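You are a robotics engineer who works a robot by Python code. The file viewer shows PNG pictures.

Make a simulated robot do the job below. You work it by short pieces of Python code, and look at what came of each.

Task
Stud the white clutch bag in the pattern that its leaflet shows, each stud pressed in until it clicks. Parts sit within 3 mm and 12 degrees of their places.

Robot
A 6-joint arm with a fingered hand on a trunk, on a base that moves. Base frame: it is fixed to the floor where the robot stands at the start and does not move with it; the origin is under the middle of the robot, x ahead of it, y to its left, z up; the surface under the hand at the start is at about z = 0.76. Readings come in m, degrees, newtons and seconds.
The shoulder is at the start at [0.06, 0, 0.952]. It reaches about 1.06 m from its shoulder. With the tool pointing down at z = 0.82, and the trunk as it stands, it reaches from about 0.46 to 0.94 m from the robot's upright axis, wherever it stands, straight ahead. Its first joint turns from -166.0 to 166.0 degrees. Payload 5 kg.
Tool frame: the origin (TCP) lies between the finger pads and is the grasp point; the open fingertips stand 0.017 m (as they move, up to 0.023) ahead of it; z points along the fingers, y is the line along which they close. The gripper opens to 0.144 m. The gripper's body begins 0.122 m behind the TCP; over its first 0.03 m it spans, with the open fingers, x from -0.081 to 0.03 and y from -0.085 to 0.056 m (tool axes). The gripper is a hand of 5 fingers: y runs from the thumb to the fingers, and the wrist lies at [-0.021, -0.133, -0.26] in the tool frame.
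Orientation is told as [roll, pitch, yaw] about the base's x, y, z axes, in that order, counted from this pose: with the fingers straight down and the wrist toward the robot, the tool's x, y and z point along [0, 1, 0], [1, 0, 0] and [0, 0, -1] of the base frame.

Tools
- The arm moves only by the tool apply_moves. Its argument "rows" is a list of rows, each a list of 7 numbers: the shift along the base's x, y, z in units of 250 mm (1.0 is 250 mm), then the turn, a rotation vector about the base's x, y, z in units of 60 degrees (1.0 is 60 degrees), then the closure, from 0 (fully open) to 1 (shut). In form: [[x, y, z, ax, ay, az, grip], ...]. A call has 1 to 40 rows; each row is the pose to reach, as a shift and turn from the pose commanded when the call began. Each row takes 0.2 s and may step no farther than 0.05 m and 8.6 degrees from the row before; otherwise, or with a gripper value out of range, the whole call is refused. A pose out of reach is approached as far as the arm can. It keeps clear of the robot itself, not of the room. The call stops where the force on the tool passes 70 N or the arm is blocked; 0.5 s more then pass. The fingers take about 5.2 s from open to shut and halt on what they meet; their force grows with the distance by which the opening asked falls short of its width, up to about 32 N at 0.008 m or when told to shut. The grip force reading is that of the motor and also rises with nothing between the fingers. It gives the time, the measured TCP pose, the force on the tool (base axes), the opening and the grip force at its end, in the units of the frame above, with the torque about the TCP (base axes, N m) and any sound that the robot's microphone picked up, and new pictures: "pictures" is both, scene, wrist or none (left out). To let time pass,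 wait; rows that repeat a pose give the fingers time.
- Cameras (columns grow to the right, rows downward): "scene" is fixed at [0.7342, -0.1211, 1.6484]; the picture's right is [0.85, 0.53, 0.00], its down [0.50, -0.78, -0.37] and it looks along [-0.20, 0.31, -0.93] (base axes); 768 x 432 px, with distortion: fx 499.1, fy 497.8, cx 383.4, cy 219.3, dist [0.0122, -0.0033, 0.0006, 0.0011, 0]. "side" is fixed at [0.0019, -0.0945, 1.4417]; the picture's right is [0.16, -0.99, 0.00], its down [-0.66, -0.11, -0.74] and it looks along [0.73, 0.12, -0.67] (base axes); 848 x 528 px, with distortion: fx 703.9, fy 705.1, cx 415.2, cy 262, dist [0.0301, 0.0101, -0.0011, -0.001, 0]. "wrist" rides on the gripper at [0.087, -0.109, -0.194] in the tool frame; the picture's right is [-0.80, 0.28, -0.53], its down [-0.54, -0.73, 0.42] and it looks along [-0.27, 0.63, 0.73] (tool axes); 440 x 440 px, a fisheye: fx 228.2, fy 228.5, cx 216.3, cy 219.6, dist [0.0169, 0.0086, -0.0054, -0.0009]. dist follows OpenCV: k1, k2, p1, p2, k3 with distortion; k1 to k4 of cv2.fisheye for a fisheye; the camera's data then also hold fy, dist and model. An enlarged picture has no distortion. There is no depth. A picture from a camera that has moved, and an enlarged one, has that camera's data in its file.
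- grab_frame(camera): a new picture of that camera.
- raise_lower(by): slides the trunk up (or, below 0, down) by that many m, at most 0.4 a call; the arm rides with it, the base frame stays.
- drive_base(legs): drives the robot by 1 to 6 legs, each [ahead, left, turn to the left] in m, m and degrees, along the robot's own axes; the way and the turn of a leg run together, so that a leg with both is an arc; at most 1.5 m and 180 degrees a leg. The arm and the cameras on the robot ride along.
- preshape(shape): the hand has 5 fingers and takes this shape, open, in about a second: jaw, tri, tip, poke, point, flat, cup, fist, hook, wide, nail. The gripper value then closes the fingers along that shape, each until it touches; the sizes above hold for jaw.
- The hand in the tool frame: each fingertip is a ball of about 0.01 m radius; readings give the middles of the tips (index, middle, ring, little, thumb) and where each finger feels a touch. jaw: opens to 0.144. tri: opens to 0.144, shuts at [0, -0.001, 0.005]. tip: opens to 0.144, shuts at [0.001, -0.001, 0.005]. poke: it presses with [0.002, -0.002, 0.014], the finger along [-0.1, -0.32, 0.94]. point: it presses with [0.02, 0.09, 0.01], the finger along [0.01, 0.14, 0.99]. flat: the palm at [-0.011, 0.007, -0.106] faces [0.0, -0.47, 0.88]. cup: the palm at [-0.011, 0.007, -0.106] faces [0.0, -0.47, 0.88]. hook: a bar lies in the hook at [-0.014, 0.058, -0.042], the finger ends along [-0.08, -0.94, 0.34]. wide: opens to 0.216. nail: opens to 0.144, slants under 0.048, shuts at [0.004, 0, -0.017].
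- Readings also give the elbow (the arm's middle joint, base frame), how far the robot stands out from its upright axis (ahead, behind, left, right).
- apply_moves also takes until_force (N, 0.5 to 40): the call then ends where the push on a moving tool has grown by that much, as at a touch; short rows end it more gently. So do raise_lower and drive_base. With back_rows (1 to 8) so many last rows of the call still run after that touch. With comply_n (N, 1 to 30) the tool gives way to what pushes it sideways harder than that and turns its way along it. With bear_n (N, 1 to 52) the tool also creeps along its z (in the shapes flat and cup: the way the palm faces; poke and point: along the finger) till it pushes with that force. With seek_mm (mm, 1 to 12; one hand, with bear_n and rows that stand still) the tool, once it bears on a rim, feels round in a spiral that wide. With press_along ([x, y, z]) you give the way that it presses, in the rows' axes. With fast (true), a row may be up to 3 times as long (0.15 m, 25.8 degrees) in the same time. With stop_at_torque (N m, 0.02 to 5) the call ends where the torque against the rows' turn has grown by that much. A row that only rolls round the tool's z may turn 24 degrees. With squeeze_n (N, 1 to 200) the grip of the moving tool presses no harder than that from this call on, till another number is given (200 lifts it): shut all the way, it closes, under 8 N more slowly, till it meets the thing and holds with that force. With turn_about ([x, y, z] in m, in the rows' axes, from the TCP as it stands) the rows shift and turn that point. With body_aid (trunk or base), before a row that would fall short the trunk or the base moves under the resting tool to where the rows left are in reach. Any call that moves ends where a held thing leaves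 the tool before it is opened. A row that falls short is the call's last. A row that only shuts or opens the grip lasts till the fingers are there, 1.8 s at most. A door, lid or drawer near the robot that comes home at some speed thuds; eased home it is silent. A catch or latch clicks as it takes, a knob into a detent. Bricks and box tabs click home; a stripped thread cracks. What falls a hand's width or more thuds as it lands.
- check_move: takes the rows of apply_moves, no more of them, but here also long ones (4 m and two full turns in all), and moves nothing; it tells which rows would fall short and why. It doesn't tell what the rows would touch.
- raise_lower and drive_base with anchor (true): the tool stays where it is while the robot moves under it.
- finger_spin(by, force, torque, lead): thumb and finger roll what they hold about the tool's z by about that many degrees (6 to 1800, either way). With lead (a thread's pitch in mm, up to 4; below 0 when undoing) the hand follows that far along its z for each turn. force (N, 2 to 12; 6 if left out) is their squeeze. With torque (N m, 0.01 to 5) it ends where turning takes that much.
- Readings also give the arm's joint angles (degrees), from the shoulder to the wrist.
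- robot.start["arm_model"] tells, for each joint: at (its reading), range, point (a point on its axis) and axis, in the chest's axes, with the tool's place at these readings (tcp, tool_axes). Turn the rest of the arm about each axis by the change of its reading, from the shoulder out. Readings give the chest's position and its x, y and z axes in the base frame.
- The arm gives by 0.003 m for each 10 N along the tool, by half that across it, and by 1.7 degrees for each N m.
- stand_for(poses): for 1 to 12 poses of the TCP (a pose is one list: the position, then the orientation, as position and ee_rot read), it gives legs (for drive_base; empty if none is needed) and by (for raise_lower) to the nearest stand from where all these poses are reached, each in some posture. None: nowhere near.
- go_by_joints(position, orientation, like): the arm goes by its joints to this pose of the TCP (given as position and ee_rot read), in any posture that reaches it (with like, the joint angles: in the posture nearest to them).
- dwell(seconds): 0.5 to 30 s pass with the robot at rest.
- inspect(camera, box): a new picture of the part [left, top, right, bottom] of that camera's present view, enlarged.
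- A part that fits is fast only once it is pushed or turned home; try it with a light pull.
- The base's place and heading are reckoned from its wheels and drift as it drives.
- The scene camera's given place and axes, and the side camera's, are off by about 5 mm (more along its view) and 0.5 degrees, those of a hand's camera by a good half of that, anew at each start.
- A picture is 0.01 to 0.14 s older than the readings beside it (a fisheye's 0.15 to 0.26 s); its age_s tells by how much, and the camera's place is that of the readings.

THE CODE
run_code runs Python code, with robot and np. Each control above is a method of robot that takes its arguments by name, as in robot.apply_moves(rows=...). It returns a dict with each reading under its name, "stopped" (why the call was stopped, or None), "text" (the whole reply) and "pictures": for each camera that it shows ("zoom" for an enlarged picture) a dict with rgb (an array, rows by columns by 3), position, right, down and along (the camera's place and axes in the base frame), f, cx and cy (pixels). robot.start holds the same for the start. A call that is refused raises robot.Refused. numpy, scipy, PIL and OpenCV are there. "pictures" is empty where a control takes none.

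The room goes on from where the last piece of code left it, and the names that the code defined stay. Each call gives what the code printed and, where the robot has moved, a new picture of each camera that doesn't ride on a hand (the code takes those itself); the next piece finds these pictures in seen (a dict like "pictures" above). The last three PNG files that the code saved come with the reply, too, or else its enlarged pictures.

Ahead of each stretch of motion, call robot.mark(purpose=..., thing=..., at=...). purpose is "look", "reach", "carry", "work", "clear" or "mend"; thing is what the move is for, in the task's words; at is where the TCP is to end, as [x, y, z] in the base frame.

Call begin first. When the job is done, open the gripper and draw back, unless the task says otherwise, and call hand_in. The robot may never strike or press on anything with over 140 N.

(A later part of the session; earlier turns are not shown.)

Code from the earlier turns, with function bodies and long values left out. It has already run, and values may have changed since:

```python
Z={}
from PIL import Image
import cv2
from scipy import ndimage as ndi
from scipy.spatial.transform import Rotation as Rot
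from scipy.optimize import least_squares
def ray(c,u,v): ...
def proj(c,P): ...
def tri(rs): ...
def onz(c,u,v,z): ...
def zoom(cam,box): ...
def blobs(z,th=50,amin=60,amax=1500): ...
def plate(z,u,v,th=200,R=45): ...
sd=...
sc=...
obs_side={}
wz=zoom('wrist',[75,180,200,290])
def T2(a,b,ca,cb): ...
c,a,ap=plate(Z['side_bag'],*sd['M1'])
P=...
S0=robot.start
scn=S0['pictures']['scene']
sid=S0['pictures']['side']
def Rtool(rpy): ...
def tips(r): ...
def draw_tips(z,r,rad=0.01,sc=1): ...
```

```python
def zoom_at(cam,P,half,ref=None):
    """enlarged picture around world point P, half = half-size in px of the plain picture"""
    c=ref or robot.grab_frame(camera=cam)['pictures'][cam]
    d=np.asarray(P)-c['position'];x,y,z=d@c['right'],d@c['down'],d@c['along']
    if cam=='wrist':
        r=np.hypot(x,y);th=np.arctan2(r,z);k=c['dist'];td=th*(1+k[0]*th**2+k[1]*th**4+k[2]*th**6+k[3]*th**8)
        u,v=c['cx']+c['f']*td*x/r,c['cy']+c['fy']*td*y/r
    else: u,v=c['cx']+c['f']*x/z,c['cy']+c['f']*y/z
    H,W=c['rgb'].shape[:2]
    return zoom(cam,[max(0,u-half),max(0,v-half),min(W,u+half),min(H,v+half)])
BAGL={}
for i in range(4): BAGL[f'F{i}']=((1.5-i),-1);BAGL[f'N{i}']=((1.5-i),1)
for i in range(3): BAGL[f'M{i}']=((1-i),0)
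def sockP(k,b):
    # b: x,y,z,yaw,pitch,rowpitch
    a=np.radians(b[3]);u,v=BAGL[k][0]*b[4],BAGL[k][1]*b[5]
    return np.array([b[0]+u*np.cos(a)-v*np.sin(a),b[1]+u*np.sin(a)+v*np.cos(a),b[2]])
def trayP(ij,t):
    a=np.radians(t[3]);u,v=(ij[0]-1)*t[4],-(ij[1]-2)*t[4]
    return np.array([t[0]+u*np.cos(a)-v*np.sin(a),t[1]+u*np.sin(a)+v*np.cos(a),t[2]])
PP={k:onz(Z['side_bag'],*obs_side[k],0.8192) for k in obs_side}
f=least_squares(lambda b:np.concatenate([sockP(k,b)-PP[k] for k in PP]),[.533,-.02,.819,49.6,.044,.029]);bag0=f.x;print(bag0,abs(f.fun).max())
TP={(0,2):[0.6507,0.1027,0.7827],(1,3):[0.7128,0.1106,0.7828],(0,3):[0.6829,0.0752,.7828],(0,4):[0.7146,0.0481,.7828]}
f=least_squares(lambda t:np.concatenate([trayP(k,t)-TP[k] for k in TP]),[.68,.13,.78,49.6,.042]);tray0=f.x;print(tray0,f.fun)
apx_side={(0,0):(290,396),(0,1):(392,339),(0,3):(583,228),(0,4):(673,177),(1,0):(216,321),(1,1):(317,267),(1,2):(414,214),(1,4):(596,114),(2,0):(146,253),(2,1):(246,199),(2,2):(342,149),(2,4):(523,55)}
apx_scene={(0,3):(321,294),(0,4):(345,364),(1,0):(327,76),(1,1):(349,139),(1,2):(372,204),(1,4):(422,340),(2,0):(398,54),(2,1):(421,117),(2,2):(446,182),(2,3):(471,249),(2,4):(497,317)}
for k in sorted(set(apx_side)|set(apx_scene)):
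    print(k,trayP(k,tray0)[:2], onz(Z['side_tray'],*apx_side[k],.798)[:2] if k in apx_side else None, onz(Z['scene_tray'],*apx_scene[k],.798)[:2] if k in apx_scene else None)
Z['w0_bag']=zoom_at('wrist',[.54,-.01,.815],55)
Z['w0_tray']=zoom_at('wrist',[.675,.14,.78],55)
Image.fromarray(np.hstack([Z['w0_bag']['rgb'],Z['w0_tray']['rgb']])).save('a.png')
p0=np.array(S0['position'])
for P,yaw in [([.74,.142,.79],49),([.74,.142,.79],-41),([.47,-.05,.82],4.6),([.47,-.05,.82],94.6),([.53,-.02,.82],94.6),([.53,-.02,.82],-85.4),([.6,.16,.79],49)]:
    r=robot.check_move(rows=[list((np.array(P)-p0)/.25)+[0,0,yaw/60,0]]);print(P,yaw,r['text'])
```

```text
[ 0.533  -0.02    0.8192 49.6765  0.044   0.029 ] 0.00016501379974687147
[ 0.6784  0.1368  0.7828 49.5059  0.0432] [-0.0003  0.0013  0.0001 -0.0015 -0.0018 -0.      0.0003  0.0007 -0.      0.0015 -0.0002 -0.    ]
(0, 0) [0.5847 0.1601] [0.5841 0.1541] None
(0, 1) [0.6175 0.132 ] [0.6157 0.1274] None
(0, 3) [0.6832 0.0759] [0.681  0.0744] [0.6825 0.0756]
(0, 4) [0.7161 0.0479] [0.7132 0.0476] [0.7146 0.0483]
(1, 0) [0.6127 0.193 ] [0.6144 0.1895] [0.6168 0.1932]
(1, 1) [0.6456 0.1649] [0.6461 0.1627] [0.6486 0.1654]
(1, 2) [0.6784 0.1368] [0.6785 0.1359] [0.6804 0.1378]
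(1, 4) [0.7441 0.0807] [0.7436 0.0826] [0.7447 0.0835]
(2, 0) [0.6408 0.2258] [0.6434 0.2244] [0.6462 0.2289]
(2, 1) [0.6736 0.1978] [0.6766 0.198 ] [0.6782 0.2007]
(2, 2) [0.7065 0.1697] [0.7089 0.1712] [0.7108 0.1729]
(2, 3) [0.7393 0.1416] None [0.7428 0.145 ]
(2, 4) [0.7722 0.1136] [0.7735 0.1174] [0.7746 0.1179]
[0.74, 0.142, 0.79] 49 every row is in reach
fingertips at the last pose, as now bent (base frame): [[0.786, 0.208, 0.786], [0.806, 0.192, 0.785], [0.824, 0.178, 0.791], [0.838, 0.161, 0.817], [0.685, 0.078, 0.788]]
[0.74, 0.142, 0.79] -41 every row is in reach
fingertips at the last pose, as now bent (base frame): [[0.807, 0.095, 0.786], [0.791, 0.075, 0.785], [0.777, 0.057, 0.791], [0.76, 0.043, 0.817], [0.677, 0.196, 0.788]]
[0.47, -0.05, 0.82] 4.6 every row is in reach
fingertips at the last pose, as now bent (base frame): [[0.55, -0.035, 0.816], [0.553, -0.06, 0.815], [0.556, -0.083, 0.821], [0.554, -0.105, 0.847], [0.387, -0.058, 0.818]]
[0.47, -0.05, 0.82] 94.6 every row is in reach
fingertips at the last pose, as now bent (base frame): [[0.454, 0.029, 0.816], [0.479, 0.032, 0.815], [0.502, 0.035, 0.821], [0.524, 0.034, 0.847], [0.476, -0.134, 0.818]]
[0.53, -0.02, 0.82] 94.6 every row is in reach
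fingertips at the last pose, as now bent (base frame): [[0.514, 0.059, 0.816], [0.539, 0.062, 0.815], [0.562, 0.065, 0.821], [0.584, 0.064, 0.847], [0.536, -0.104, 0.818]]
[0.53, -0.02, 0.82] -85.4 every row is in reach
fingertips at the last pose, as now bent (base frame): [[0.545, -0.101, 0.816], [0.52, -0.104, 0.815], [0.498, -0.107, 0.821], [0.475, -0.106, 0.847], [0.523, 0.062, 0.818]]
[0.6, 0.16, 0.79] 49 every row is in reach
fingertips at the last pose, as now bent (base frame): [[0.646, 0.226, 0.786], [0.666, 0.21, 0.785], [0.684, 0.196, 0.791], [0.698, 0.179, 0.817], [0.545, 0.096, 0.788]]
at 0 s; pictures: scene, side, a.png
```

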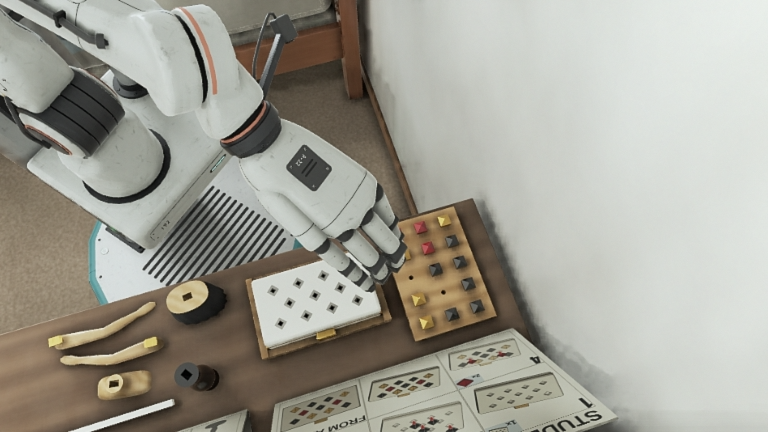

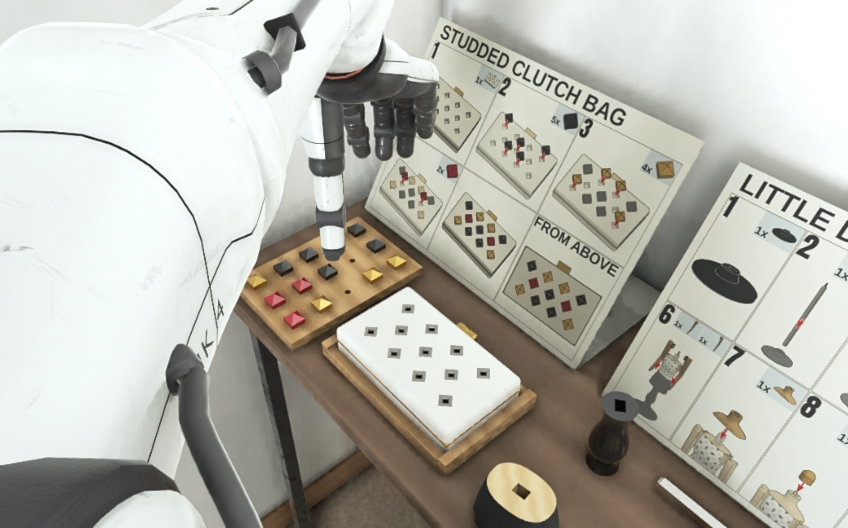

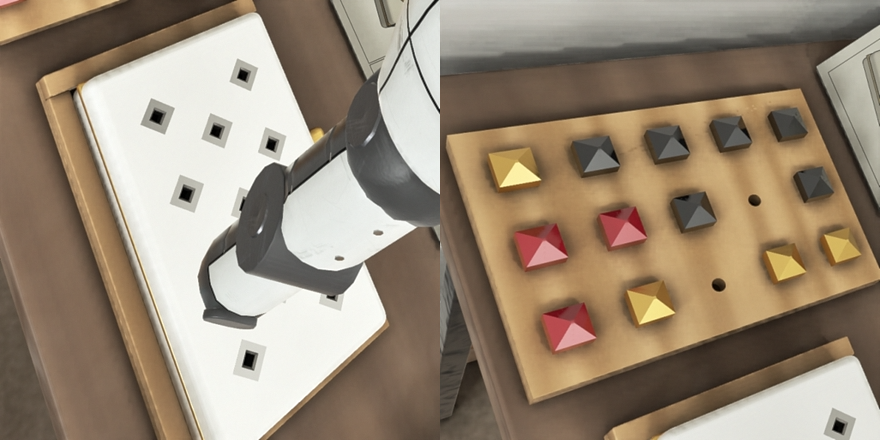

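```python
def trayP(ij,t):
    a=np.radians(t[3]);u,v=(ij[0]-1)*t[4],-(ij[1]-2)*t[5]
    return np.array([t[0]+u*np.cos(a)-v*np.sin(a),t[1]+u*np.sin(a)+v*np.cos(a),t[2]])
tray0=np.array([.6804,.1378,.7828,49.5,.046,.042])
ST={'p':np.array(S0['position']),'R':Rot.from_euler('xyz',S0['ee_rot'],degrees=True),'g':0.,'r':S0}
def show(r,full=False):
    if full: print(r['text']);return
    print('t',r['time_s'],'p',r['position'],'rot',r['ee_rot'],'F',r['force'],'T',r['ft_torque'],'gap',r['finger_gap'],'gf',r['grasp_force'],'stop',r['stopped'])
    ft=np.array(r['fingertips']);print('   idx',ft[0],'thb',ft[4])
    known=('time_s','position','ee_rot','force:','ft_torque','finger_gap','grasp_force','shape','fingertips','joint angles','elbow','trunk travel','robot x','stands out','chest')
    for l in r['text'].split('\n'):
        if not l.startswith(known): print('   >',l)
def sync(r):
    ST['p']=np.array(r['position']);ST['R']=Rot.from_euler('xyz',r['ee_rot'],degrees=True)
def mkrow(p,R,g):
    return list((np.array(p)-ST['p'])/.25)+list((R*ST['R'].inv()).as_rotvec(degrees=True)/60)+[float(g)]
def Ry(yaw): return Rot.from_euler('z',yaw,degrees=True)
def run(poses,**kw):
    rows=[mkrow(*q) for q in poses]
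    r=robot.apply_moves(rows=rows,**kw)
    ST['p']=np.array(poses[-1][0],float);ST['R']=poses[-1][1];ST['g']=poses[-1][2];ST['r']=r
    if r['stopped'] or 'bear_n' in kw or 'comply_n' in kw: sync(r)
    return r
def line(p,R=None,g=None,n=None,ease=True,p0=None,R0=None,step=.02):
    p0=ST['p'] if p0 is None else np.array(p0);R0=ST['R'] if R0 is None else R0
    R=R0 if R is None else R;g=ST['g'] if g is None else g;p=np.array(p,float)
    rv=(R*R0.inv()).as_rotvec()
    if n is None: n=int(max(2,np.ceil(np.linalg.norm(p-p0)/step),np.ceil(np.degrees(np.linalg.norm(rv))/5)))
    out=[]
    for i in range(1,n+1):
        s=i/n
        if ease: s=s*s*(3-2*s)
        out.append((p0+(p-p0)*s,Rot.from_rotvec(rv*s)*R0,g))
    return out
tgt=np.array([.741,.145,.85])
robot.mark(purpose='reach',thing='black stud',at=[.741,.145,.79])
r=robot.preshape(shape='tip');show(r);print(r['fingertips'])
r=run(line(tgt,Ry(49.5),0.78,n=18));show(r,True)
Z['w1']=robot.grab_frame(camera='wrist')['pictures']['wrist']
Z['w1_tray']=zoom_at('wrist',[.70,.14,.78],90)
Z['w1_tip']=zoom_at('wrist',tgt-[0,0,.02],55)
Image.fromarray(np.hstack([Z['w1']['rgb'],Z['w1_tray']['rgb'],Z['w1_tip']['rgb']])).save('a.png')
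R1=r
```

```text
t 0.9 p [0.5557, 0.0575, 1.0166] rot [0.0, 0.0, 0.0] F [-0.6, 0.3, 0.2] T [-0.02, 0.02, 0.0] gap 0.14 gf 0.0 stop None
   idx [0.0015 0.0759 0.006 ] thb [-0.0002 -0.0829  0.0038]
[[0.0015, 0.0759, 0.006], [-0.013, -0.0052, -0.0606], [-0.0365, -0.0088, -0.0763], [-0.0514, -0.0131, -0.081], [-0.0002, -0.0829, 0.0038]]
time_s: 5.8
position: [0.7396, 0.1458, 0.8511]
ee_rot: [-0.2, 0.1, 49.4]
force: [-0.7, 0.2, 0.4]
ft_torque: [0.01, 0.02, 0.01]
finger_gap: 0.0364
grasp_force: 0.1
shape: tip
fingertips: [[0.0071, 0.0247, 0.0061], [-0.019, -0.0051, -0.0669], [-0.0352, -0.0101, -0.078], [-0.0518, -0.0117, -0.0879], [-0.0003, -0.0263, 0.004]]
joint angles: [-2.8, 30.7, 0.0, 82.2, 23.0, 53.6, -82.2]
elbow: [0.2738, 0.0097, 1.2355]
joints allow a turn about the tool's z of: [30.0, -60.0]
trunk travel left (down, up): [-0.361, 0.229]
robot x, y, heading: [0.0017, -0.0002, 0.0]
stands out: [0.828, 0.319, 0.319, 0.319]
chest position: [0.0005, 0.0018, 0.9521]
chest axes: [[1.0, 0.0, -0.0015], [0.0, 1.0, -0.0006], [0.0015, 0.0006, 1.0]]
at 6 s; pictures: scene, side, a.png
```

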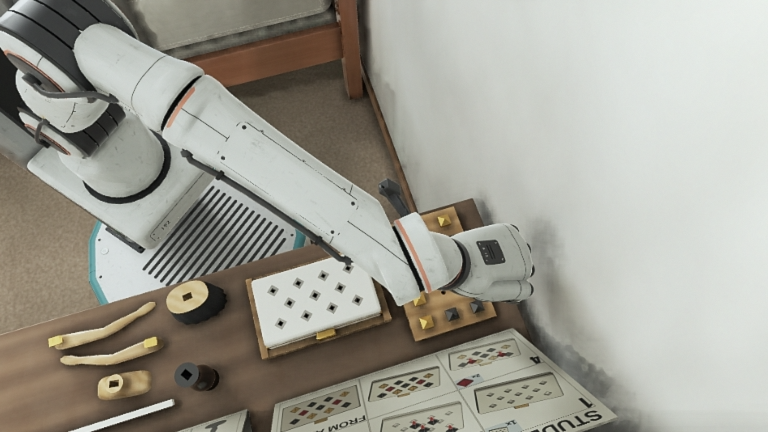

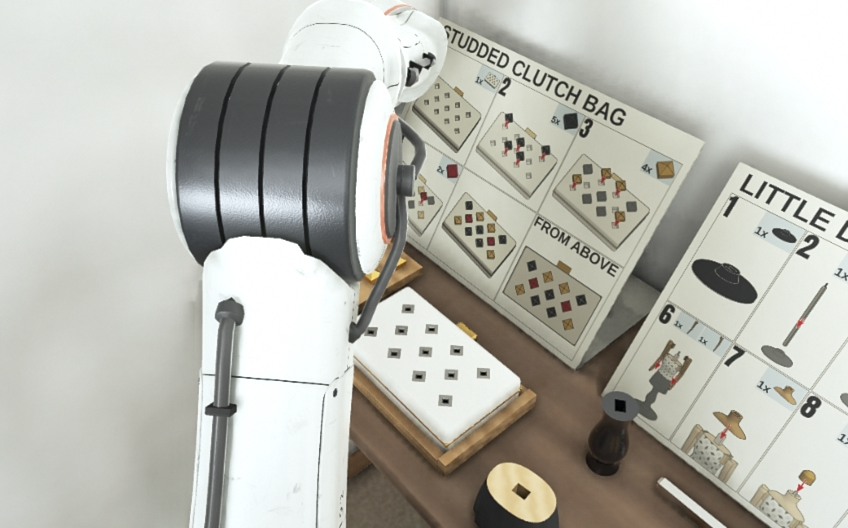

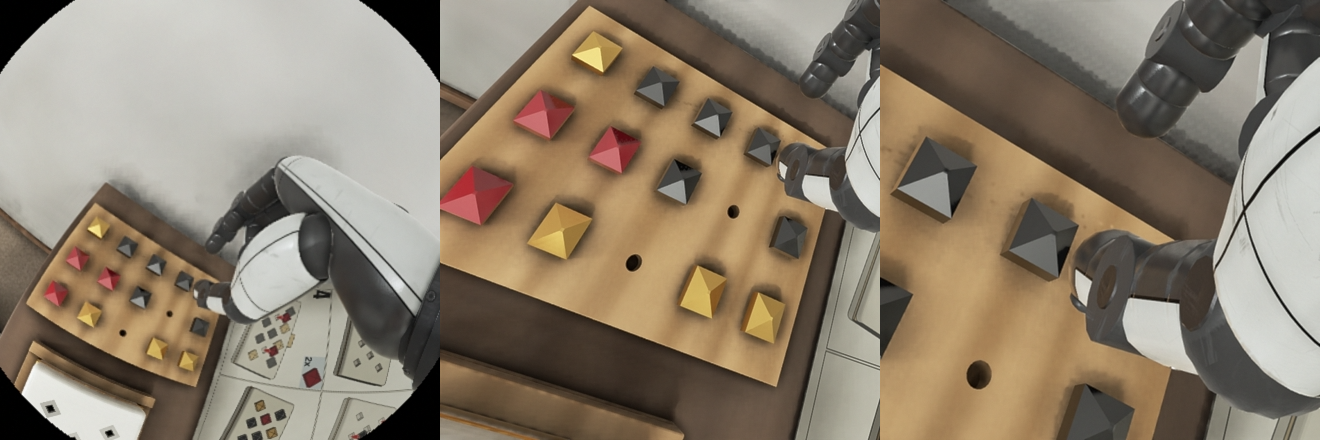

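```python
HW,HS,HT,TW=.010,.008,.015,.0008
def stud_edges(P,R,campos):
    sq=np.array([[1,1],[-1,1],[-1,-1],[1,-1.]])
    B=np.c_[sq*HW,np.zeros(4)];S=np.c_[sq*HW,np.full(4,HS)];T=np.c_[sq*TW,np.full(4,HT)]
    c=R.inv().apply(np.array(campos)-P)
    E=[];vs=[];vt=[]
    for i in range(4):
        j=(i+1)%4
        n=np.cross(B[j]-B[i],S[i]-B[i]);vs.append(n@(c-B[i])/np.linalg.norm(n)/np.linalg.norm(c)>.05)
        n=np.cross(S[j]-S[i],T[i]-S[i]);vt.append(n@(c-S[i])/np.linalg.norm(n)/np.linalg.norm(c)>.05)
    for i in range(4):
        j=(i+1)%4
        if vs[i]:E.append((B[i],B[j]))
        if vs[i] or vt[i]:E.append((S[i],S[j]))
        if vs[i] or vs[i-1]:E.append((B[i],S[i]))
        if vt[i] or vt[i-1]:E.append((S[i],T[i]))
    return E
def edge_obs(z,E,P,R,rng,ns=12,minG=3,mask=None):
    im=z.setdefault('_blur',ndi.gaussian_filter(np.sqrt(z['rgb'].astype(float))*16,(.7,.7,0)))
    L=[];Q=[];N=[];W=[]
    ts=np.arange(-rng-1,rng+1.01,.25)
    H,Wd=im.shape[:2]
    for a,b in E:
        ua,ub=proj(z,P+R.apply(a)),proj(z,P+R.apply(b));d=ub-ua;ln=np.linalg.norm(d)
        if ln<5: continue
        n=np.array([-d[1],d[0]])/ln
        for s in np.linspace(.15,.85,max(2,min(ns,int(ln/3)))):
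            l=a+(b-a)*s;u=proj(z,P+R.apply(l))
            if not(rng+2<u[0]<Wd-rng-2 and rng+2<u[1]<H-rng-2):continue
            if mask is not None and mask[int(u[1]),int(u[0])]:continue
            pr=0
            for o in(-1,0,1):
                pts=u+ts[:,None]*n+o*d/ln
                pr=pr+np.stack([ndi.map_coordinates(im[...,c],[pts[:,1],pts[:,0]],order=1) for c in range(3)],1)/3
            g=np.linalg.norm(pr[8:]-pr[:-8],axis=1)/2;t=ts[4:-4]
            gw=g*np.exp(-.5*(t/(rng*.9))**2)
            k=gw.argmax()
            while 0<k<len(g)-1 and max(g[k-1],g[k+1])>g[k]: k+=1 if g[k+1]>g[k-1] else -1
            if g[k]<minG or k in(0,len(g)-1):continue
            L.append(l);Q.append(u+t[k]*n);N.append(n);W.append(min(1,g[k]/10))
    return map(np.array,(L,Q,N,W))
def fit_stud(z,P,R,dof='xyr',rngs=(6,4,2.5,2),mask=None,prior=None):
    P=np.array(P,float)
    idx=[{'x':0,'y':1,'z':2,'a':3,'b':4,'r':5}[c] for c in dof]
    for rng in rngs:
        L,Q,N,W=edge_obs(z,stud_edges(P,R,z['position']),P,R,rng,mask=mask)
        def ap(x):
            v=np.zeros(6);v[idx]=x
            return P+v[:3]/1000,Rot.from_rotvec(v[3:],degrees=True)*R
        def res(x):
            p,r=ap(x);return W*((proj(z,p+r.apply(L))-Q)*N).sum(1)
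        f=least_squares(res,np.zeros(len(idx)),loss='cauchy',f_scale=max(.4,rng/5))
        P,R=ap(f.x)
    return P,R,float(np.median(abs(f.fun))),len(L)
def draw_stud(im,z,P,R,sc=1,col=(0,255,0)):
    for a,b in stud_edges(P,R,z['position']):
        ua,ub=[((proj(z,P+R.apply(q))+.5)*sc-.5)*16 for q in(a,b)]
        cv2.line(im,tuple(int(v) for v in ua),tuple(int(v) for v in ub),col,1,cv2.LINE_AA,4)
    return im
def big(z,sc=2): return cv2.resize(z['rgb'],None,fx=sc,fy=sc,interpolation=cv2.INTER_CUBIC).copy()
apx_w0={(2,0):(219,289),(2,1):(360,262),(2,2):(485,243),(2,3):(596,226),(2,4):(696,210),(1,0):(265,427),(1,1):(407,392),(1,2):(531,362),(1,4):(739,313),(0,0):(313,569),(0,1):(456,524),(0,3):(688,453),(0,4):(787,423)}
apx_w1={(2,0):(160,46),(2,1):(222,80),(2,2):(277,111),(2,3):(328,140),(1,0):(107,109),(1,1):(180,144),(1,2):(246,177),(1,4):(357,232),(0,0):(37,191),(0,1):(125,227),(0,3):(272,288),(0,4):(333,314)}
OBS=[]  # (cam name, pic, kind, key, uv)
ims=[]
for cam,key,ap,s,zz in [('side','side_tray',apx_side,1,.798),('scene','scene_tray',apx_scene,1,.798),('wrist','w0',apx_w0,2,.793),('wrist','w1_tray',apx_w1,1,.793)]:
    z=Z[key];im=big(z);print(key)
    for k,uv in ap.items():
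        P=onz(z,uv[0]/s,uv[1]/s,zz)-[0,0,HT]
        P,R,e,n=fit_stud(z,P,Ry(49.5),rngs=(3,2,1.5))
        draw_stud(im,z,P,R,2);print('  ',k,P,round(R.as_euler('xyz',degrees=True)[2],1),round(e,2),n)
        OBS.append((cam,z,'stud',k,proj(z,P+[0,0,HS])))
    ims.append(im)
Image.fromarray(ims[0]).save('a.png');Image.fromarray(np.hstack(ims[2:])).save('b.png')
print({k:v for k,v in seen['side'].items() if k!='rgb'})
```

```text
side_tray
   (0, 0) [0.5843 0.154  0.783 ] 51.2 0.28 51
   (0, 1) [0.6165 0.1272 0.783 ] 49.5 0.29 44
   (0, 3) [0.6812 0.075  0.783 ] 49.1 0.27 50
   (0, 4) [0.7131 0.0478 0.783 ] 47.8 0.25 53
   (1, 0) [0.6153 0.1904 0.783 ] 51.4 0.39 65
   (1, 1) [0.6474 0.1633 0.783 ] 51.4 0.42 60
   (1, 2) [0.6795 0.1362 0.783 ] 51.1 0.42 65
   (1, 4) [0.7449 0.0833 0.783 ] 49.3 0.25 120
   (2, 0) [0.6457 0.2262 0.783 ] 48.5 0.4 72
   (2, 1) [0.6781 0.1995 0.783 ] 49.5 0.21 106
   (2, 2) [0.7103 0.1726 0.783 ] 49.5 0.24 120
   (2, 4) [0.7748 0.1185 0.783 ] 49.8 0.28 115
scene_tray
   (0, 3) [0.6825 0.0759 0.783 ] 49.4 0.03 74
   (0, 4) [0.7145 0.0485 0.783 ] 49.3 0.09 73
   (1, 0) [0.6166 0.1928 0.783 ] 49.5 0.01 73
   (1, 1) [0.6486 0.1655 0.783 ] 49.4 0.03 69
   (1, 2) [0.6804 0.1382 0.783 ] 49.6 0.02 74
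   (1, 4) [0.7444 0.0836 0.783 ] 49.5 0.07 77
   (2, 0) [0.6465 0.228  0.783 ] 49.4 0.22 66
   (2, 1) [0.6785 0.2006 0.783 ] 49.4 0.12 70
   (2, 2) [0.7104 0.1733 0.783 ] 49.7 0.1 83
   (2, 3) [0.7423 0.146  0.783 ] 49.6 0.02 84
   (2, 4) [0.7743 0.1187 0.783 ] 49.7 0.14 80
w0
   (2, 0) [0.6454 0.2278 0.778 ] 49.2 0.12 79
   (2, 1) [0.6773 0.2006 0.778 ] 49.3 0.21 83
   (2, 2) [0.709  0.1733 0.778 ] 49.4 0.22 78
   (2, 3) [0.7409 0.146  0.778 ] 49.4 0.22 71
   (2, 4) [0.7728 0.1187 0.778 ] 49.1 0.25 59
   (1, 0) [0.6155 0.1929 0.778 ] 49.2 0.24 92
   (1, 1) [0.6473 0.1656 0.778 ] 49.2 0.21 81
   (1, 2) [0.6791 0.1384 0.778 ] 49.6 0.23 78
   (1, 4) [0.7428 0.0838 0.778 ] 49.3 0.22 61
   (0, 0) [0.5857 0.158  0.778 ] 49.3 0.23 85
   (0, 1) [0.6175 0.1308 0.778 ] 49.4 0.24 74
   (0, 3) [0.6811 0.0762 0.778 ] 49.5 0.2 64
   (0, 4) [0.7129 0.049  0.778 ] 49.8 0.19 55
w1_tray
   (2, 0) [0.6449 0.2263 0.778 ] 49.4 0.24 86
   (2, 1) [0.6768 0.1989 0.778 ] 49.3 0.18 65
   (2, 2) [0.7087 0.1714 0.778 ] 49.4 0.18 72
   (2, 3) [0.7404 0.1441 0.778 ] 49.3 0.16 75
   (1, 0) [0.615  0.1915 0.778 ] 49.4 0.05 84
   (1, 1) [0.6468 0.164  0.778 ] 49.3 0.22 71
   (1, 2) [0.6797 0.1376 0.778 ] 49.2 0.18 51
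   (1, 4) [0.7433 0.0831 0.778 ] 48.8 0.2 51
   (0, 0) [0.5849 0.1565 0.778 ] 49.2 0.02 85
   (0, 1) [0.6168 0.1291 0.778 ] 49.3 0.21 83
   (0, 3) [0.6823 0.0764 0.778 ] 50.2 0.28 42
   (0, 4) [0.7134 0.0482 0.778 ] 48.8 0.26 51
{'position': array([ 0.0019, -0.0945,  1.4417]), 'right': array([ 0.1607, -0.987 ,  0.    ]), 'down': array([-0.6605, -0.1076, -0.7431]), 'along': array([ 0.7334,  0.1194, -0.6692]), 'f': 703.9, 'cx': 415.2, 'cy': 262.0, 'fy': 705.1, 'dist': array([ 0.0301,  0.0101, -0.0011, -0.001 ,  0.    ]), 'model': 'radial', 'age_s': 0.114}
at 6 s; pictures: a.png, b.png
```

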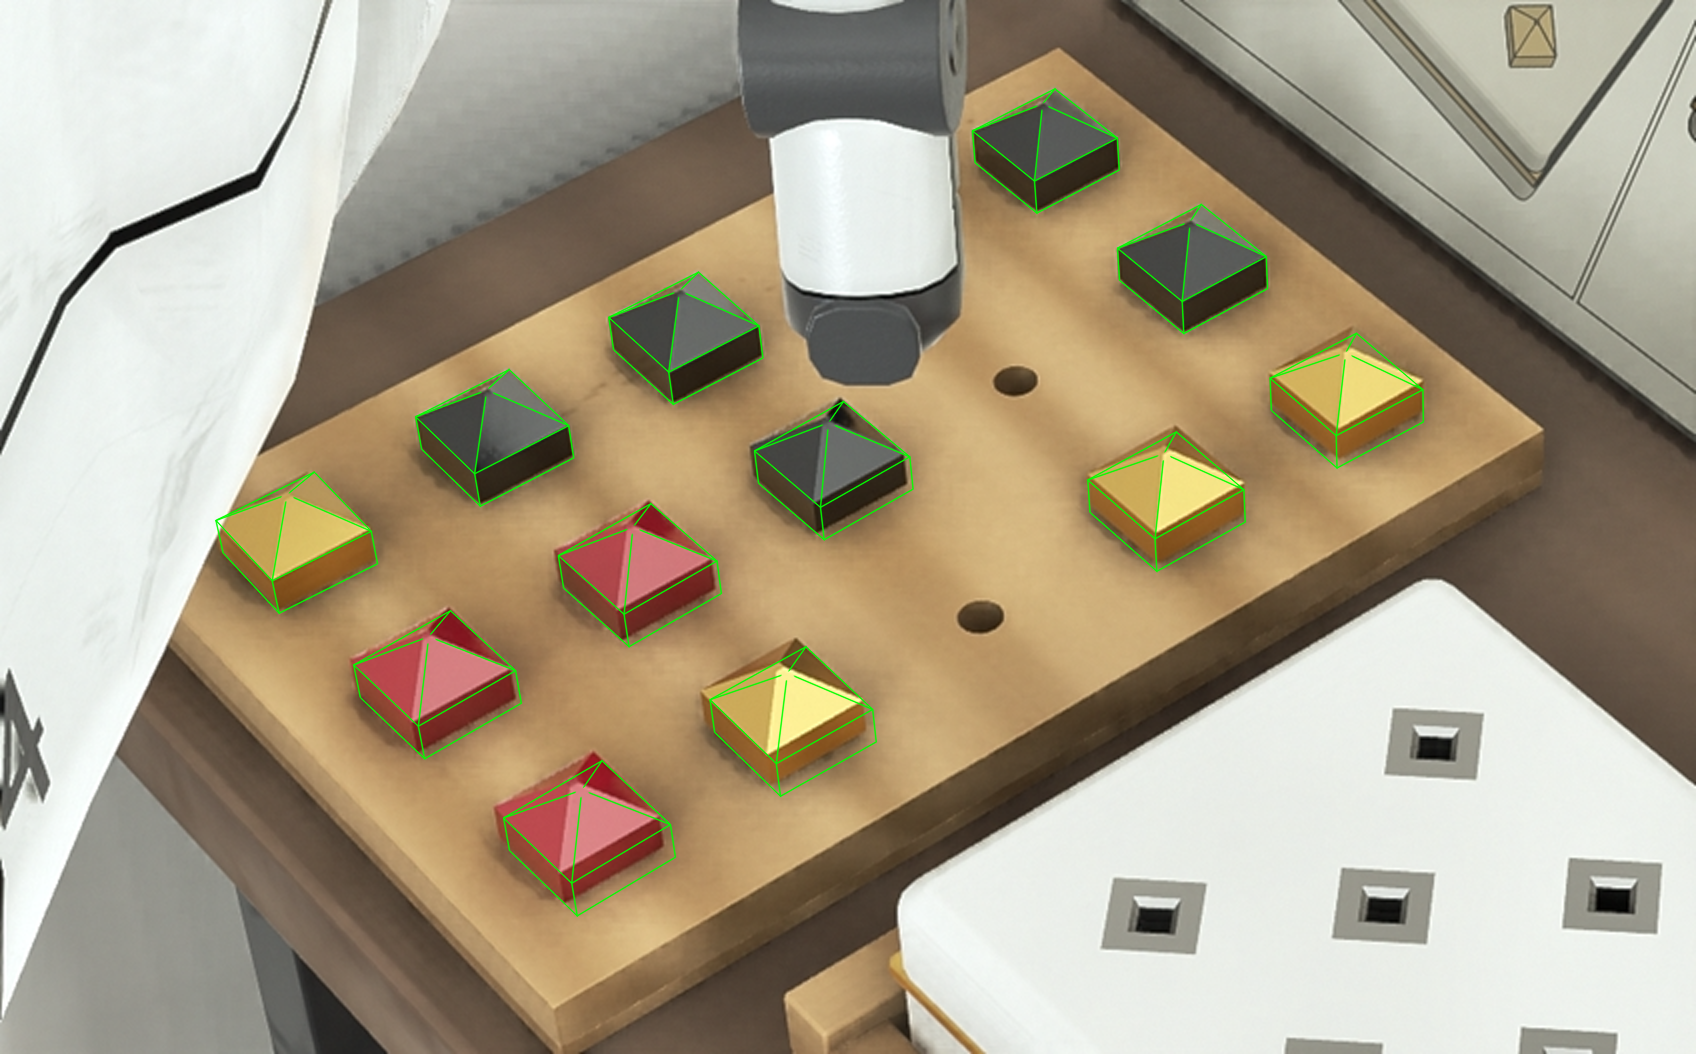

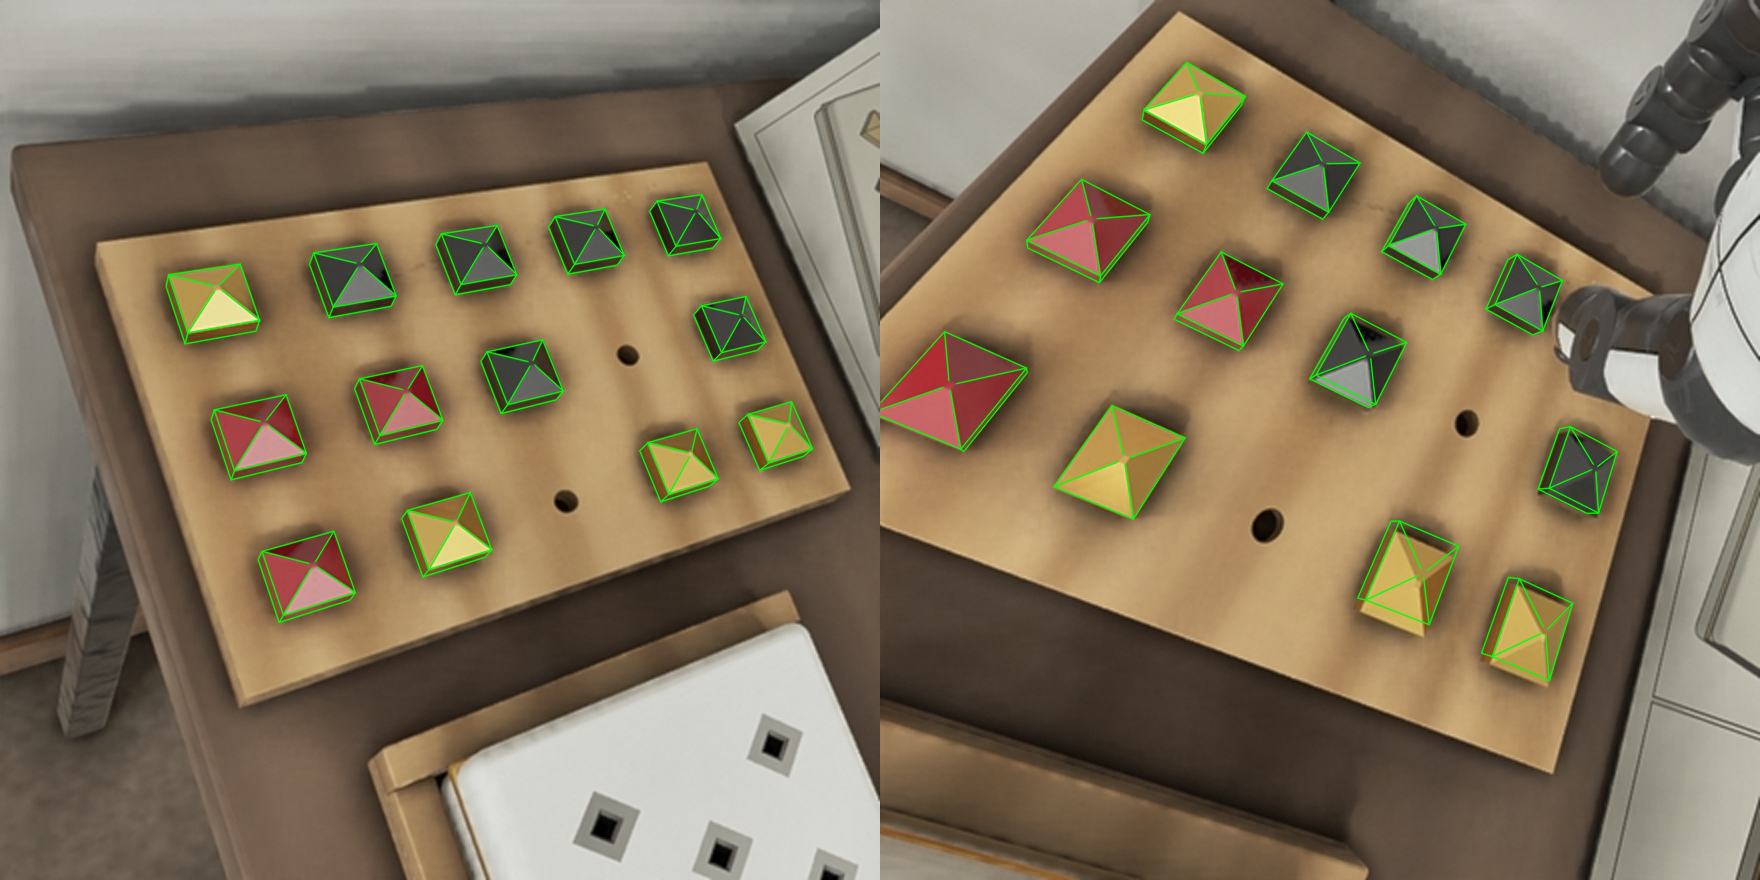

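```python
def edge_score_shift(z,P,R,rad=14):
    im=z.setdefault('_blur',ndi.gaussian_filter(np.sqrt(z['rgb'].astype(float))*16,(.7,.7,0)))
    if '_g' not in z: z['_g']=(np.gradient(im,axis=1),np.gradient(im,axis=0))
    gx,gy=z['_g'];H,W=im.shape[:2]
    dx,dy=np.meshgrid(np.arange(-rad,rad+1),np.arange(-rad,rad+1));S=np.zeros(dx.shape)
    for a,b in stud_edges(P,R,z['position']):
        ua,ub=proj(z,P+R.apply(a)),proj(z,P+R.apply(b));d=ub-ua;ln=np.linalg.norm(d)
        if ln<4: continue
        n=np.array([-d[1],d[0]])/ln
        for s in np.linspace(.1,.9,8):
            u=np.round(ua+d*s).astype(int);X=np.clip(u[0]+dx,0,W-1);Y=np.clip(u[1]+dy,0,H-1)
            S+=np.minimum(np.linalg.norm(gx[Y,X]*n[0]+gy[Y,X]*n[1],axis=-1),8)
    k=np.unravel_index(S.argmax(),S.shape);return np.array([dx[k],dy[k]]),S[k]
def find_stud(z,P,R,rad=14,**kw):
    sh,s=edge_score_shift(z,P,R,rad);c=P+[0,0,HS]
    P=onz(z,*(proj(z,c)+sh),c[2])-[0,0,HS]
    return fit_stud(z,P,R,rngs=(3,2,1.5),**kw)
OBS=[]
for cam,key,ap,zz,pid in [('side','side_tray',apx_side,.783,0),('scene','scene_tray',apx_scene,.783,0),('wrist','w0',apx_w0,.778,0),('wrist','w1_tray',apx_w1,.778,1)]:
    z=Z[key]
    for k in ap:
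        P=trayP(k,tray0);P[2]=zz
        P,R,e,n=find_stud(z,P,Ry(49.5))
        OBS.append((cam,z,'stud',k,proj(z,P+[0,0,HS]),pid))
def fit_sock(z,P,yaw=4.65,hw=.0075,rngs=(3,2,1.5),search=14):
    sq=np.c_[np.array([[1,1],[-1,1],[-1,-1],[1,-1.]])*hw,np.zeros(4)];E=[(sq[i],sq[(i+1)%4]) for i in range(4)];R=Ry(yaw)
    P=np.array(P,float)
    if search:
        g=ndi.gaussian_filter(z['rgb'].astype(float).mean(2),.7);H,W=g.shape
        dx,dy=np.meshgrid(np.arange(-search,search+1),np.arange(-search,search+1));S=np.zeros(dx.shape);c=proj(z,P)
        for a,b in E:
            ua,ub=proj(z,P+R.apply(a)),proj(z,P+R.apply(b));d=ub-ua;n=np.array([-d[1],d[0]])/np.linalg.norm(d)
            if n@(ua-c)<0:n=-n
            for s in np.linspace(.1,.9,8):
                v=[]
                for sg in(1.5,-1.5):
                    u=np.round(ua+d*s+sg*n).astype(int);v.append(g[np.clip(u[1]+dy,0,H-1),np.clip(u[0]+dx,0,W-1)])
                S+=np.clip(v[0]-v[1],-10,50)*(v[1]>70)
        k=np.unravel_index(S.argmax(),S.shape);P=onz(z,*(c+[dx[k],dy[k]]),P[2])
    for rng in rngs:
        L,Q,N,W=edge_obs(z,E,P,R,rng)
        f=least_squares(lambda x:W*((proj(z,P+[x[0]/1000,x[1]/1000,0]+R.apply(L))-Q)*N).sum(1),[0,0],loss='cauchy',f_scale=.7)
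        P=P+[f.x[0]/1000,f.x[1]/1000,0]
    return P,float(np.median(abs(f.fun))),len(L)
for cam,key,ks,zz in [('side','side_bag',sd,.8192),('scene','scene_bag',sc,.8192),('wrist','w0_bag',['F0','F1','M0','N0','N1','N3'],.8145)]:
    for k in ks:
        P=sockP(k,bag0);P[2]=zz;P,e,n=fit_sock(Z[key],P);OBS.append((cam,Z[key],'sock',k,proj(Z[key],P),0))
def corr(z,c,dp=None):
    """camera with its mounting error c (mm, deg in camera axes) taken out"""
    A=np.array([z['right'],z['down'],z['along']]).T
    U,_,Vt=np.linalg.svd(A);A=U@Vt
    pos=z['position']+A@c[:3]/1000;B=A@Rot.from_rotvec(c[3:],degrees=True).as_matrix()
    if dp is not None: pos=pos+dp[:3]/1000;B=Rot.from_rotvec(dp[3:],degrees=True).as_matrix()@B
    o=dict(z);o.update(position=pos,right=B[:,0],down=B[:,1],along=B[:,2]);return o
EXTRA=[]
def BA():
    global CAL,bag,tray,POSE
    pids=sorted({o[5] for o in OBS if o[0]=='wrist'})
    groups={}
    for o in OBS: groups.setdefault(id(o[1]),[]).append(o)
    def un(x): return {'side':x[:6],'scene':x[6:12],'wrist':x[12:18]},np.r_[bag0[:3]+x[18:21]/1000,bag0[3]+x[21],.044,.029],np.r_[tray0[:3]+x[22:25]/1000,tray0[3]+x[25],.046,.042],{p:x[26+6*i:32+6*i] for i,p in enumerate(pids)}
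    def res(x):
        C,b,t,D=un(x);out=[]
        for g in groups.values():
            cam,z=g[0][:2];zc=corr(z,C[cam],D[g[0][5]] if cam=='wrist' else None)
            Ps=np.array([trayP(o[3],t)+[0,0,HS] if o[2]=='stud' else sockP(o[3],b) for o in g])
            out.append(((proj(zc,Ps)-np.array([o[4] for o in g]))/.4).ravel())
        out+=[C['side']/[5,5,8,.5,.5,.5],C['scene']/[5,5,8,.5,.5,.5],C['wrist']/[2.5,2.5,4,.3,.3,.3]]
        out+=[d/[.4,.4,.4,.06,.06,.06] for d in D.values()]
        out+=[np.atleast_1d(e(C,b,t)) for e in EXTRA]
        return np.concatenate(out)
    f=least_squares(res,np.zeros(26+6*len(pids)),loss='soft_l1')
    CAL,bag,tray,POSE=un(f.x);sd_=np.sqrt(np.diag(np.linalg.inv(f.jac.T@f.jac)))
    print('rms',np.sqrt(np.mean(f.fun[:2*len(OBS)]**2))*.4,'max',abs(f.fun[:2*len(OBS)]).max()*.4);print(CAL);print('bag',bag,sd_[18:22]);print('tray',tray,sd_[22:26]);print('wrist sd',sd_[12:18]);print(POSE)
BA()
zt=zoom_at('wrist',np.array(R1['position'])-[0,0,.005],37);Z['w1_t2']=zt
Image.fromarray(draw_tips(corr(zt,CAL['wrist']),R1,rad=.008,sc=2)).save('a.png')
print(trayP((2,3),tray))
```

```text
rms 0.059064663257849974 max 0.1889416473289316
{'side': array([-1.4115, -1.4983,  1.2246, -0.3325,  0.1757,  0.2738]), 'scene': array([ 2.4151,  2.1343,  4.335 , -0.0707, -0.2059,  0.1334]), 'wrist': array([ 1.3134,  0.3358,  0.4812,  0.0614,  0.1095, -0.0709])}
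bag [ 0.533  -0.0207  0.8145 49.4064  0.044   0.029 ] [1.4146 0.869  2.8341 0.2119]
tray [ 0.6805  0.1362  0.7784 49.4178  0.046   0.042 ] [1.0808 0.9916 2.8575 0.2111]
wrist sd [1.7662 1.3979 2.3399 0.1453 0.1482 0.1729]
{0: array([-0.0308, -0.0514,  0.2237, -0.0045, -0.0039, -0.033 ]), 1: array([ 0.0077,  0.0407, -0.2108, -0.0001,  0.0008,  0.0354])}
[0.7423 0.1438 0.7784]
at 6 s; pictures: a.png
```

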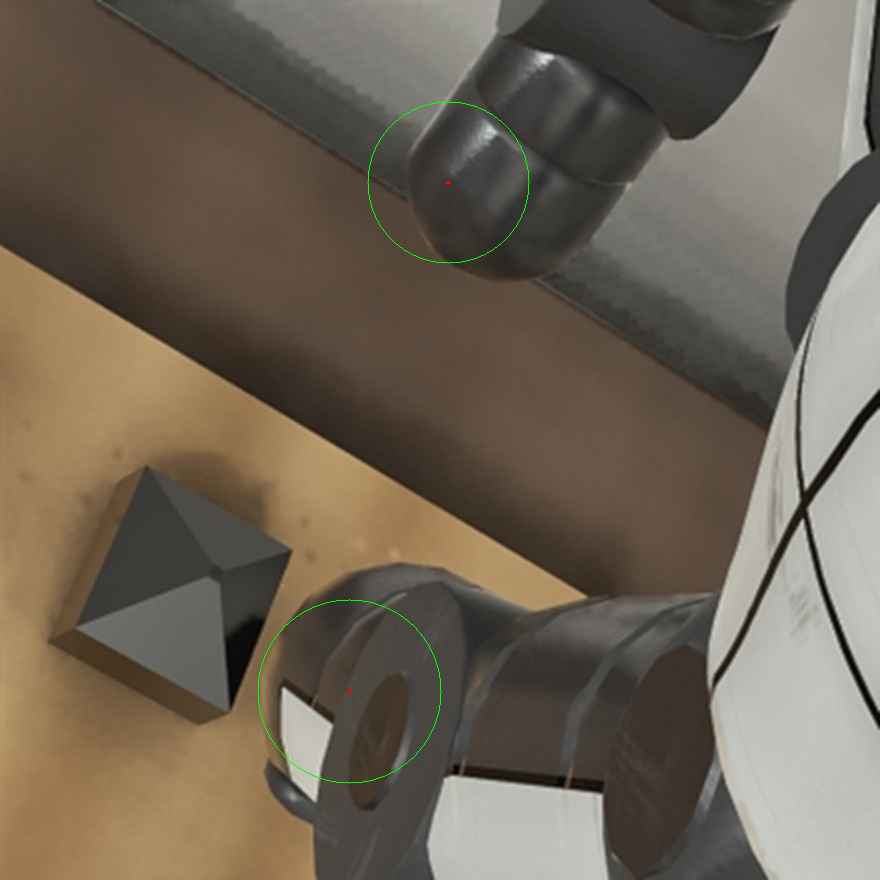

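```python
def totool(r,P): return (np.asarray(P)-np.array(r['position']))@Rtool(r['ee_rot'])
zc=corr(zt,CAL['wrist'])
for nm,uv in [('idx',(503,190)),('thb',(385,680))]:
    for zt_ in (0.003,0.005,0.007):
        print(nm,totool(R1,onz(zc,uv[0]/2,uv[1]/2,R1['position'][2]-zt_)))
r=robot.grab_frame(camera='wrist');print(r.keys());print(r['text'])
print(totool(R1,zt['position']),totool(S0,Z['w0']['position']))
for r_,z_ in((R1,zt),(S0,Z['w0'])): print(np.array([z_['right'],z_['down'],z_['along']])@Rtool(r_['ee_rot']))
print(robot.check_move(rows=[[0,0,0,0,0,0,.78]])['text']);print(tips(R1))
```

```text
idx [0.0026 0.0253 0.0029]
idx [0.0018 0.0267 0.0049]
idx [0.001  0.028  0.0069]
thb [-0.0027 -0.0243  0.0031]
thb [-0.0036 -0.0234  0.0051]
thb [-0.0045 -0.0226  0.0071]
dict_keys(['stopped', 'text', 'taken', 'pictures'])
taken
[ 0.0856 -0.1094 -0.1941] [ 0.088  -0.1083 -0.1943]
[[-0.7948  0.283  -0.5368]
 [-0.5432 -0.7262  0.4215]
 [-0.2704  0.6266  0.7309]]
[[-0.7948  0.2827 -0.537 ]
 [-0.5429 -0.7267  0.4208]
 [-0.2714  0.6259  0.7311]]
every row is in reach
fingertips at the last pose, as now bent (base frame): [[0.752, 0.168, 0.845], [0.752, 0.128, 0.918], [0.761, 0.114, 0.929], [0.772, 0.101, 0.938], [0.723, 0.124, 0.847]]
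[[0.7503 0.1692 0.8449]
 [0.7506 0.1298 0.9181]
 [0.7596 0.1155 0.9292]
 [0.7712 0.1035 0.9392]
 [0.7227 0.1256 0.8471]]
at 6 s; pictures: scene, side
```

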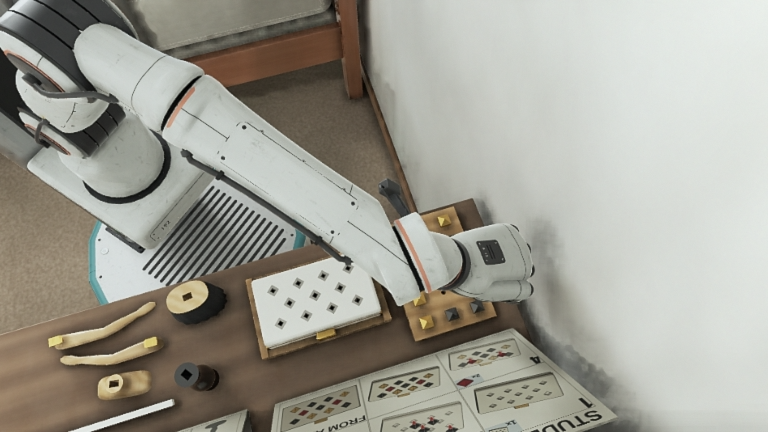

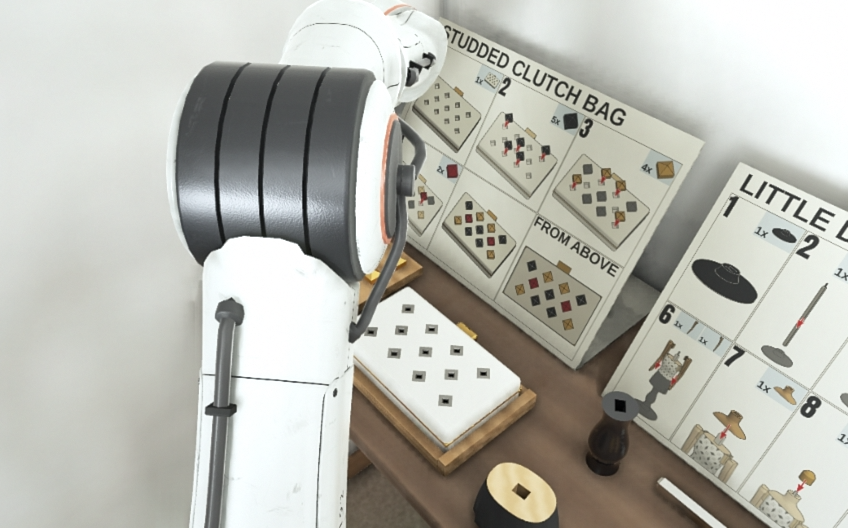

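```python
CAMP=np.array([0.087,-0.109,-0.194])
A_=np.array([[-0.7948,0.283,-0.5369],[-0.543,-0.7265,0.4212],[-0.271,0.6262,0.731]]).T;U_,_,V_=np.linalg.svd(A_);CAMR=U_@V_
R00=np.array([[0,1,0],[1,0,0],[0,0,-1.]]).T
def cam2tool(zc):
    """tool pose from a corrected wrist camera"""
    B=np.array([zc['right'],zc['down'],zc['along']]).T;c=CAL['wrist']
    A=B@Rot.from_rotvec(c[3:],degrees=True).as_matrix().T;pos=zc['position']-A@c[:3]/1000
    Rt=A@CAMR.T;return pos-Rt@CAMP,Rt
def rpy(Rt): return Rot.from_matrix(Rt@R00.T).as_euler('xyz',degrees=True)
for k in ('w0','w1_tray'):
    p,Rt=cam2tool(corr(Z[k],CAL['wrist']));print(p,rpy(Rt))
off=ST['p']-p;print('cmd-actual',off)
s=trayP((2,3),tray)
r=run(line(s+[0,0,.023]+off,Ry(49.5),0.80,n=5));show(r)
w=robot.grab_frame(camera='wrist')['pictures']['wrist'];p,Rt=cam2tool(corr(w,CAL['wrist']));print(p,rpy(Rt),ST['p'])
Z['w2_tray']=zoom_at('wrist',[.69,.14,.78],100,w)
TIPBOX=[168,232,242,306]
zt=zoom('wrist',TIPBOX);zc=corr(zt,CAL['wrist'])
im=draw_stud(draw_tips(zc,r,rad=.009,sc=2),zc,s,Ry(tray[3]),2)
Image.fromarray(np.hstack([im,big(Z['w2_tray'])])).save('a.png')
```

```text
[0.5563 0.0594 1.014 ] [0.0853 0.0151 0.0785]
[0.7404 0.1447 0.8512] [-0.1868  0.0814 49.4224]
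cmd-actual [ 0.0006  0.0003 -0.0012]
t 7.2 p [0.7433, 0.1419, 0.8005] rot [-0.2, 0.2, 49.4] F [-0.4, 0.3, 0.4] T [-0.02, -0.05, 0.01] gap 0.0368 gf 0.0 stop None
   idx [0.0094 0.0215 0.0036] thb [ 0.0011 -0.0151  0.0023]
   > joints allow a turn about the tool's z of: [20.0, -60.0]
[0.7425 0.1427 0.8005] [-0.0929  0.1186 49.4321] [0.743  0.1441 0.8001]
at 8 s; pictures: scene, side, a.png
```

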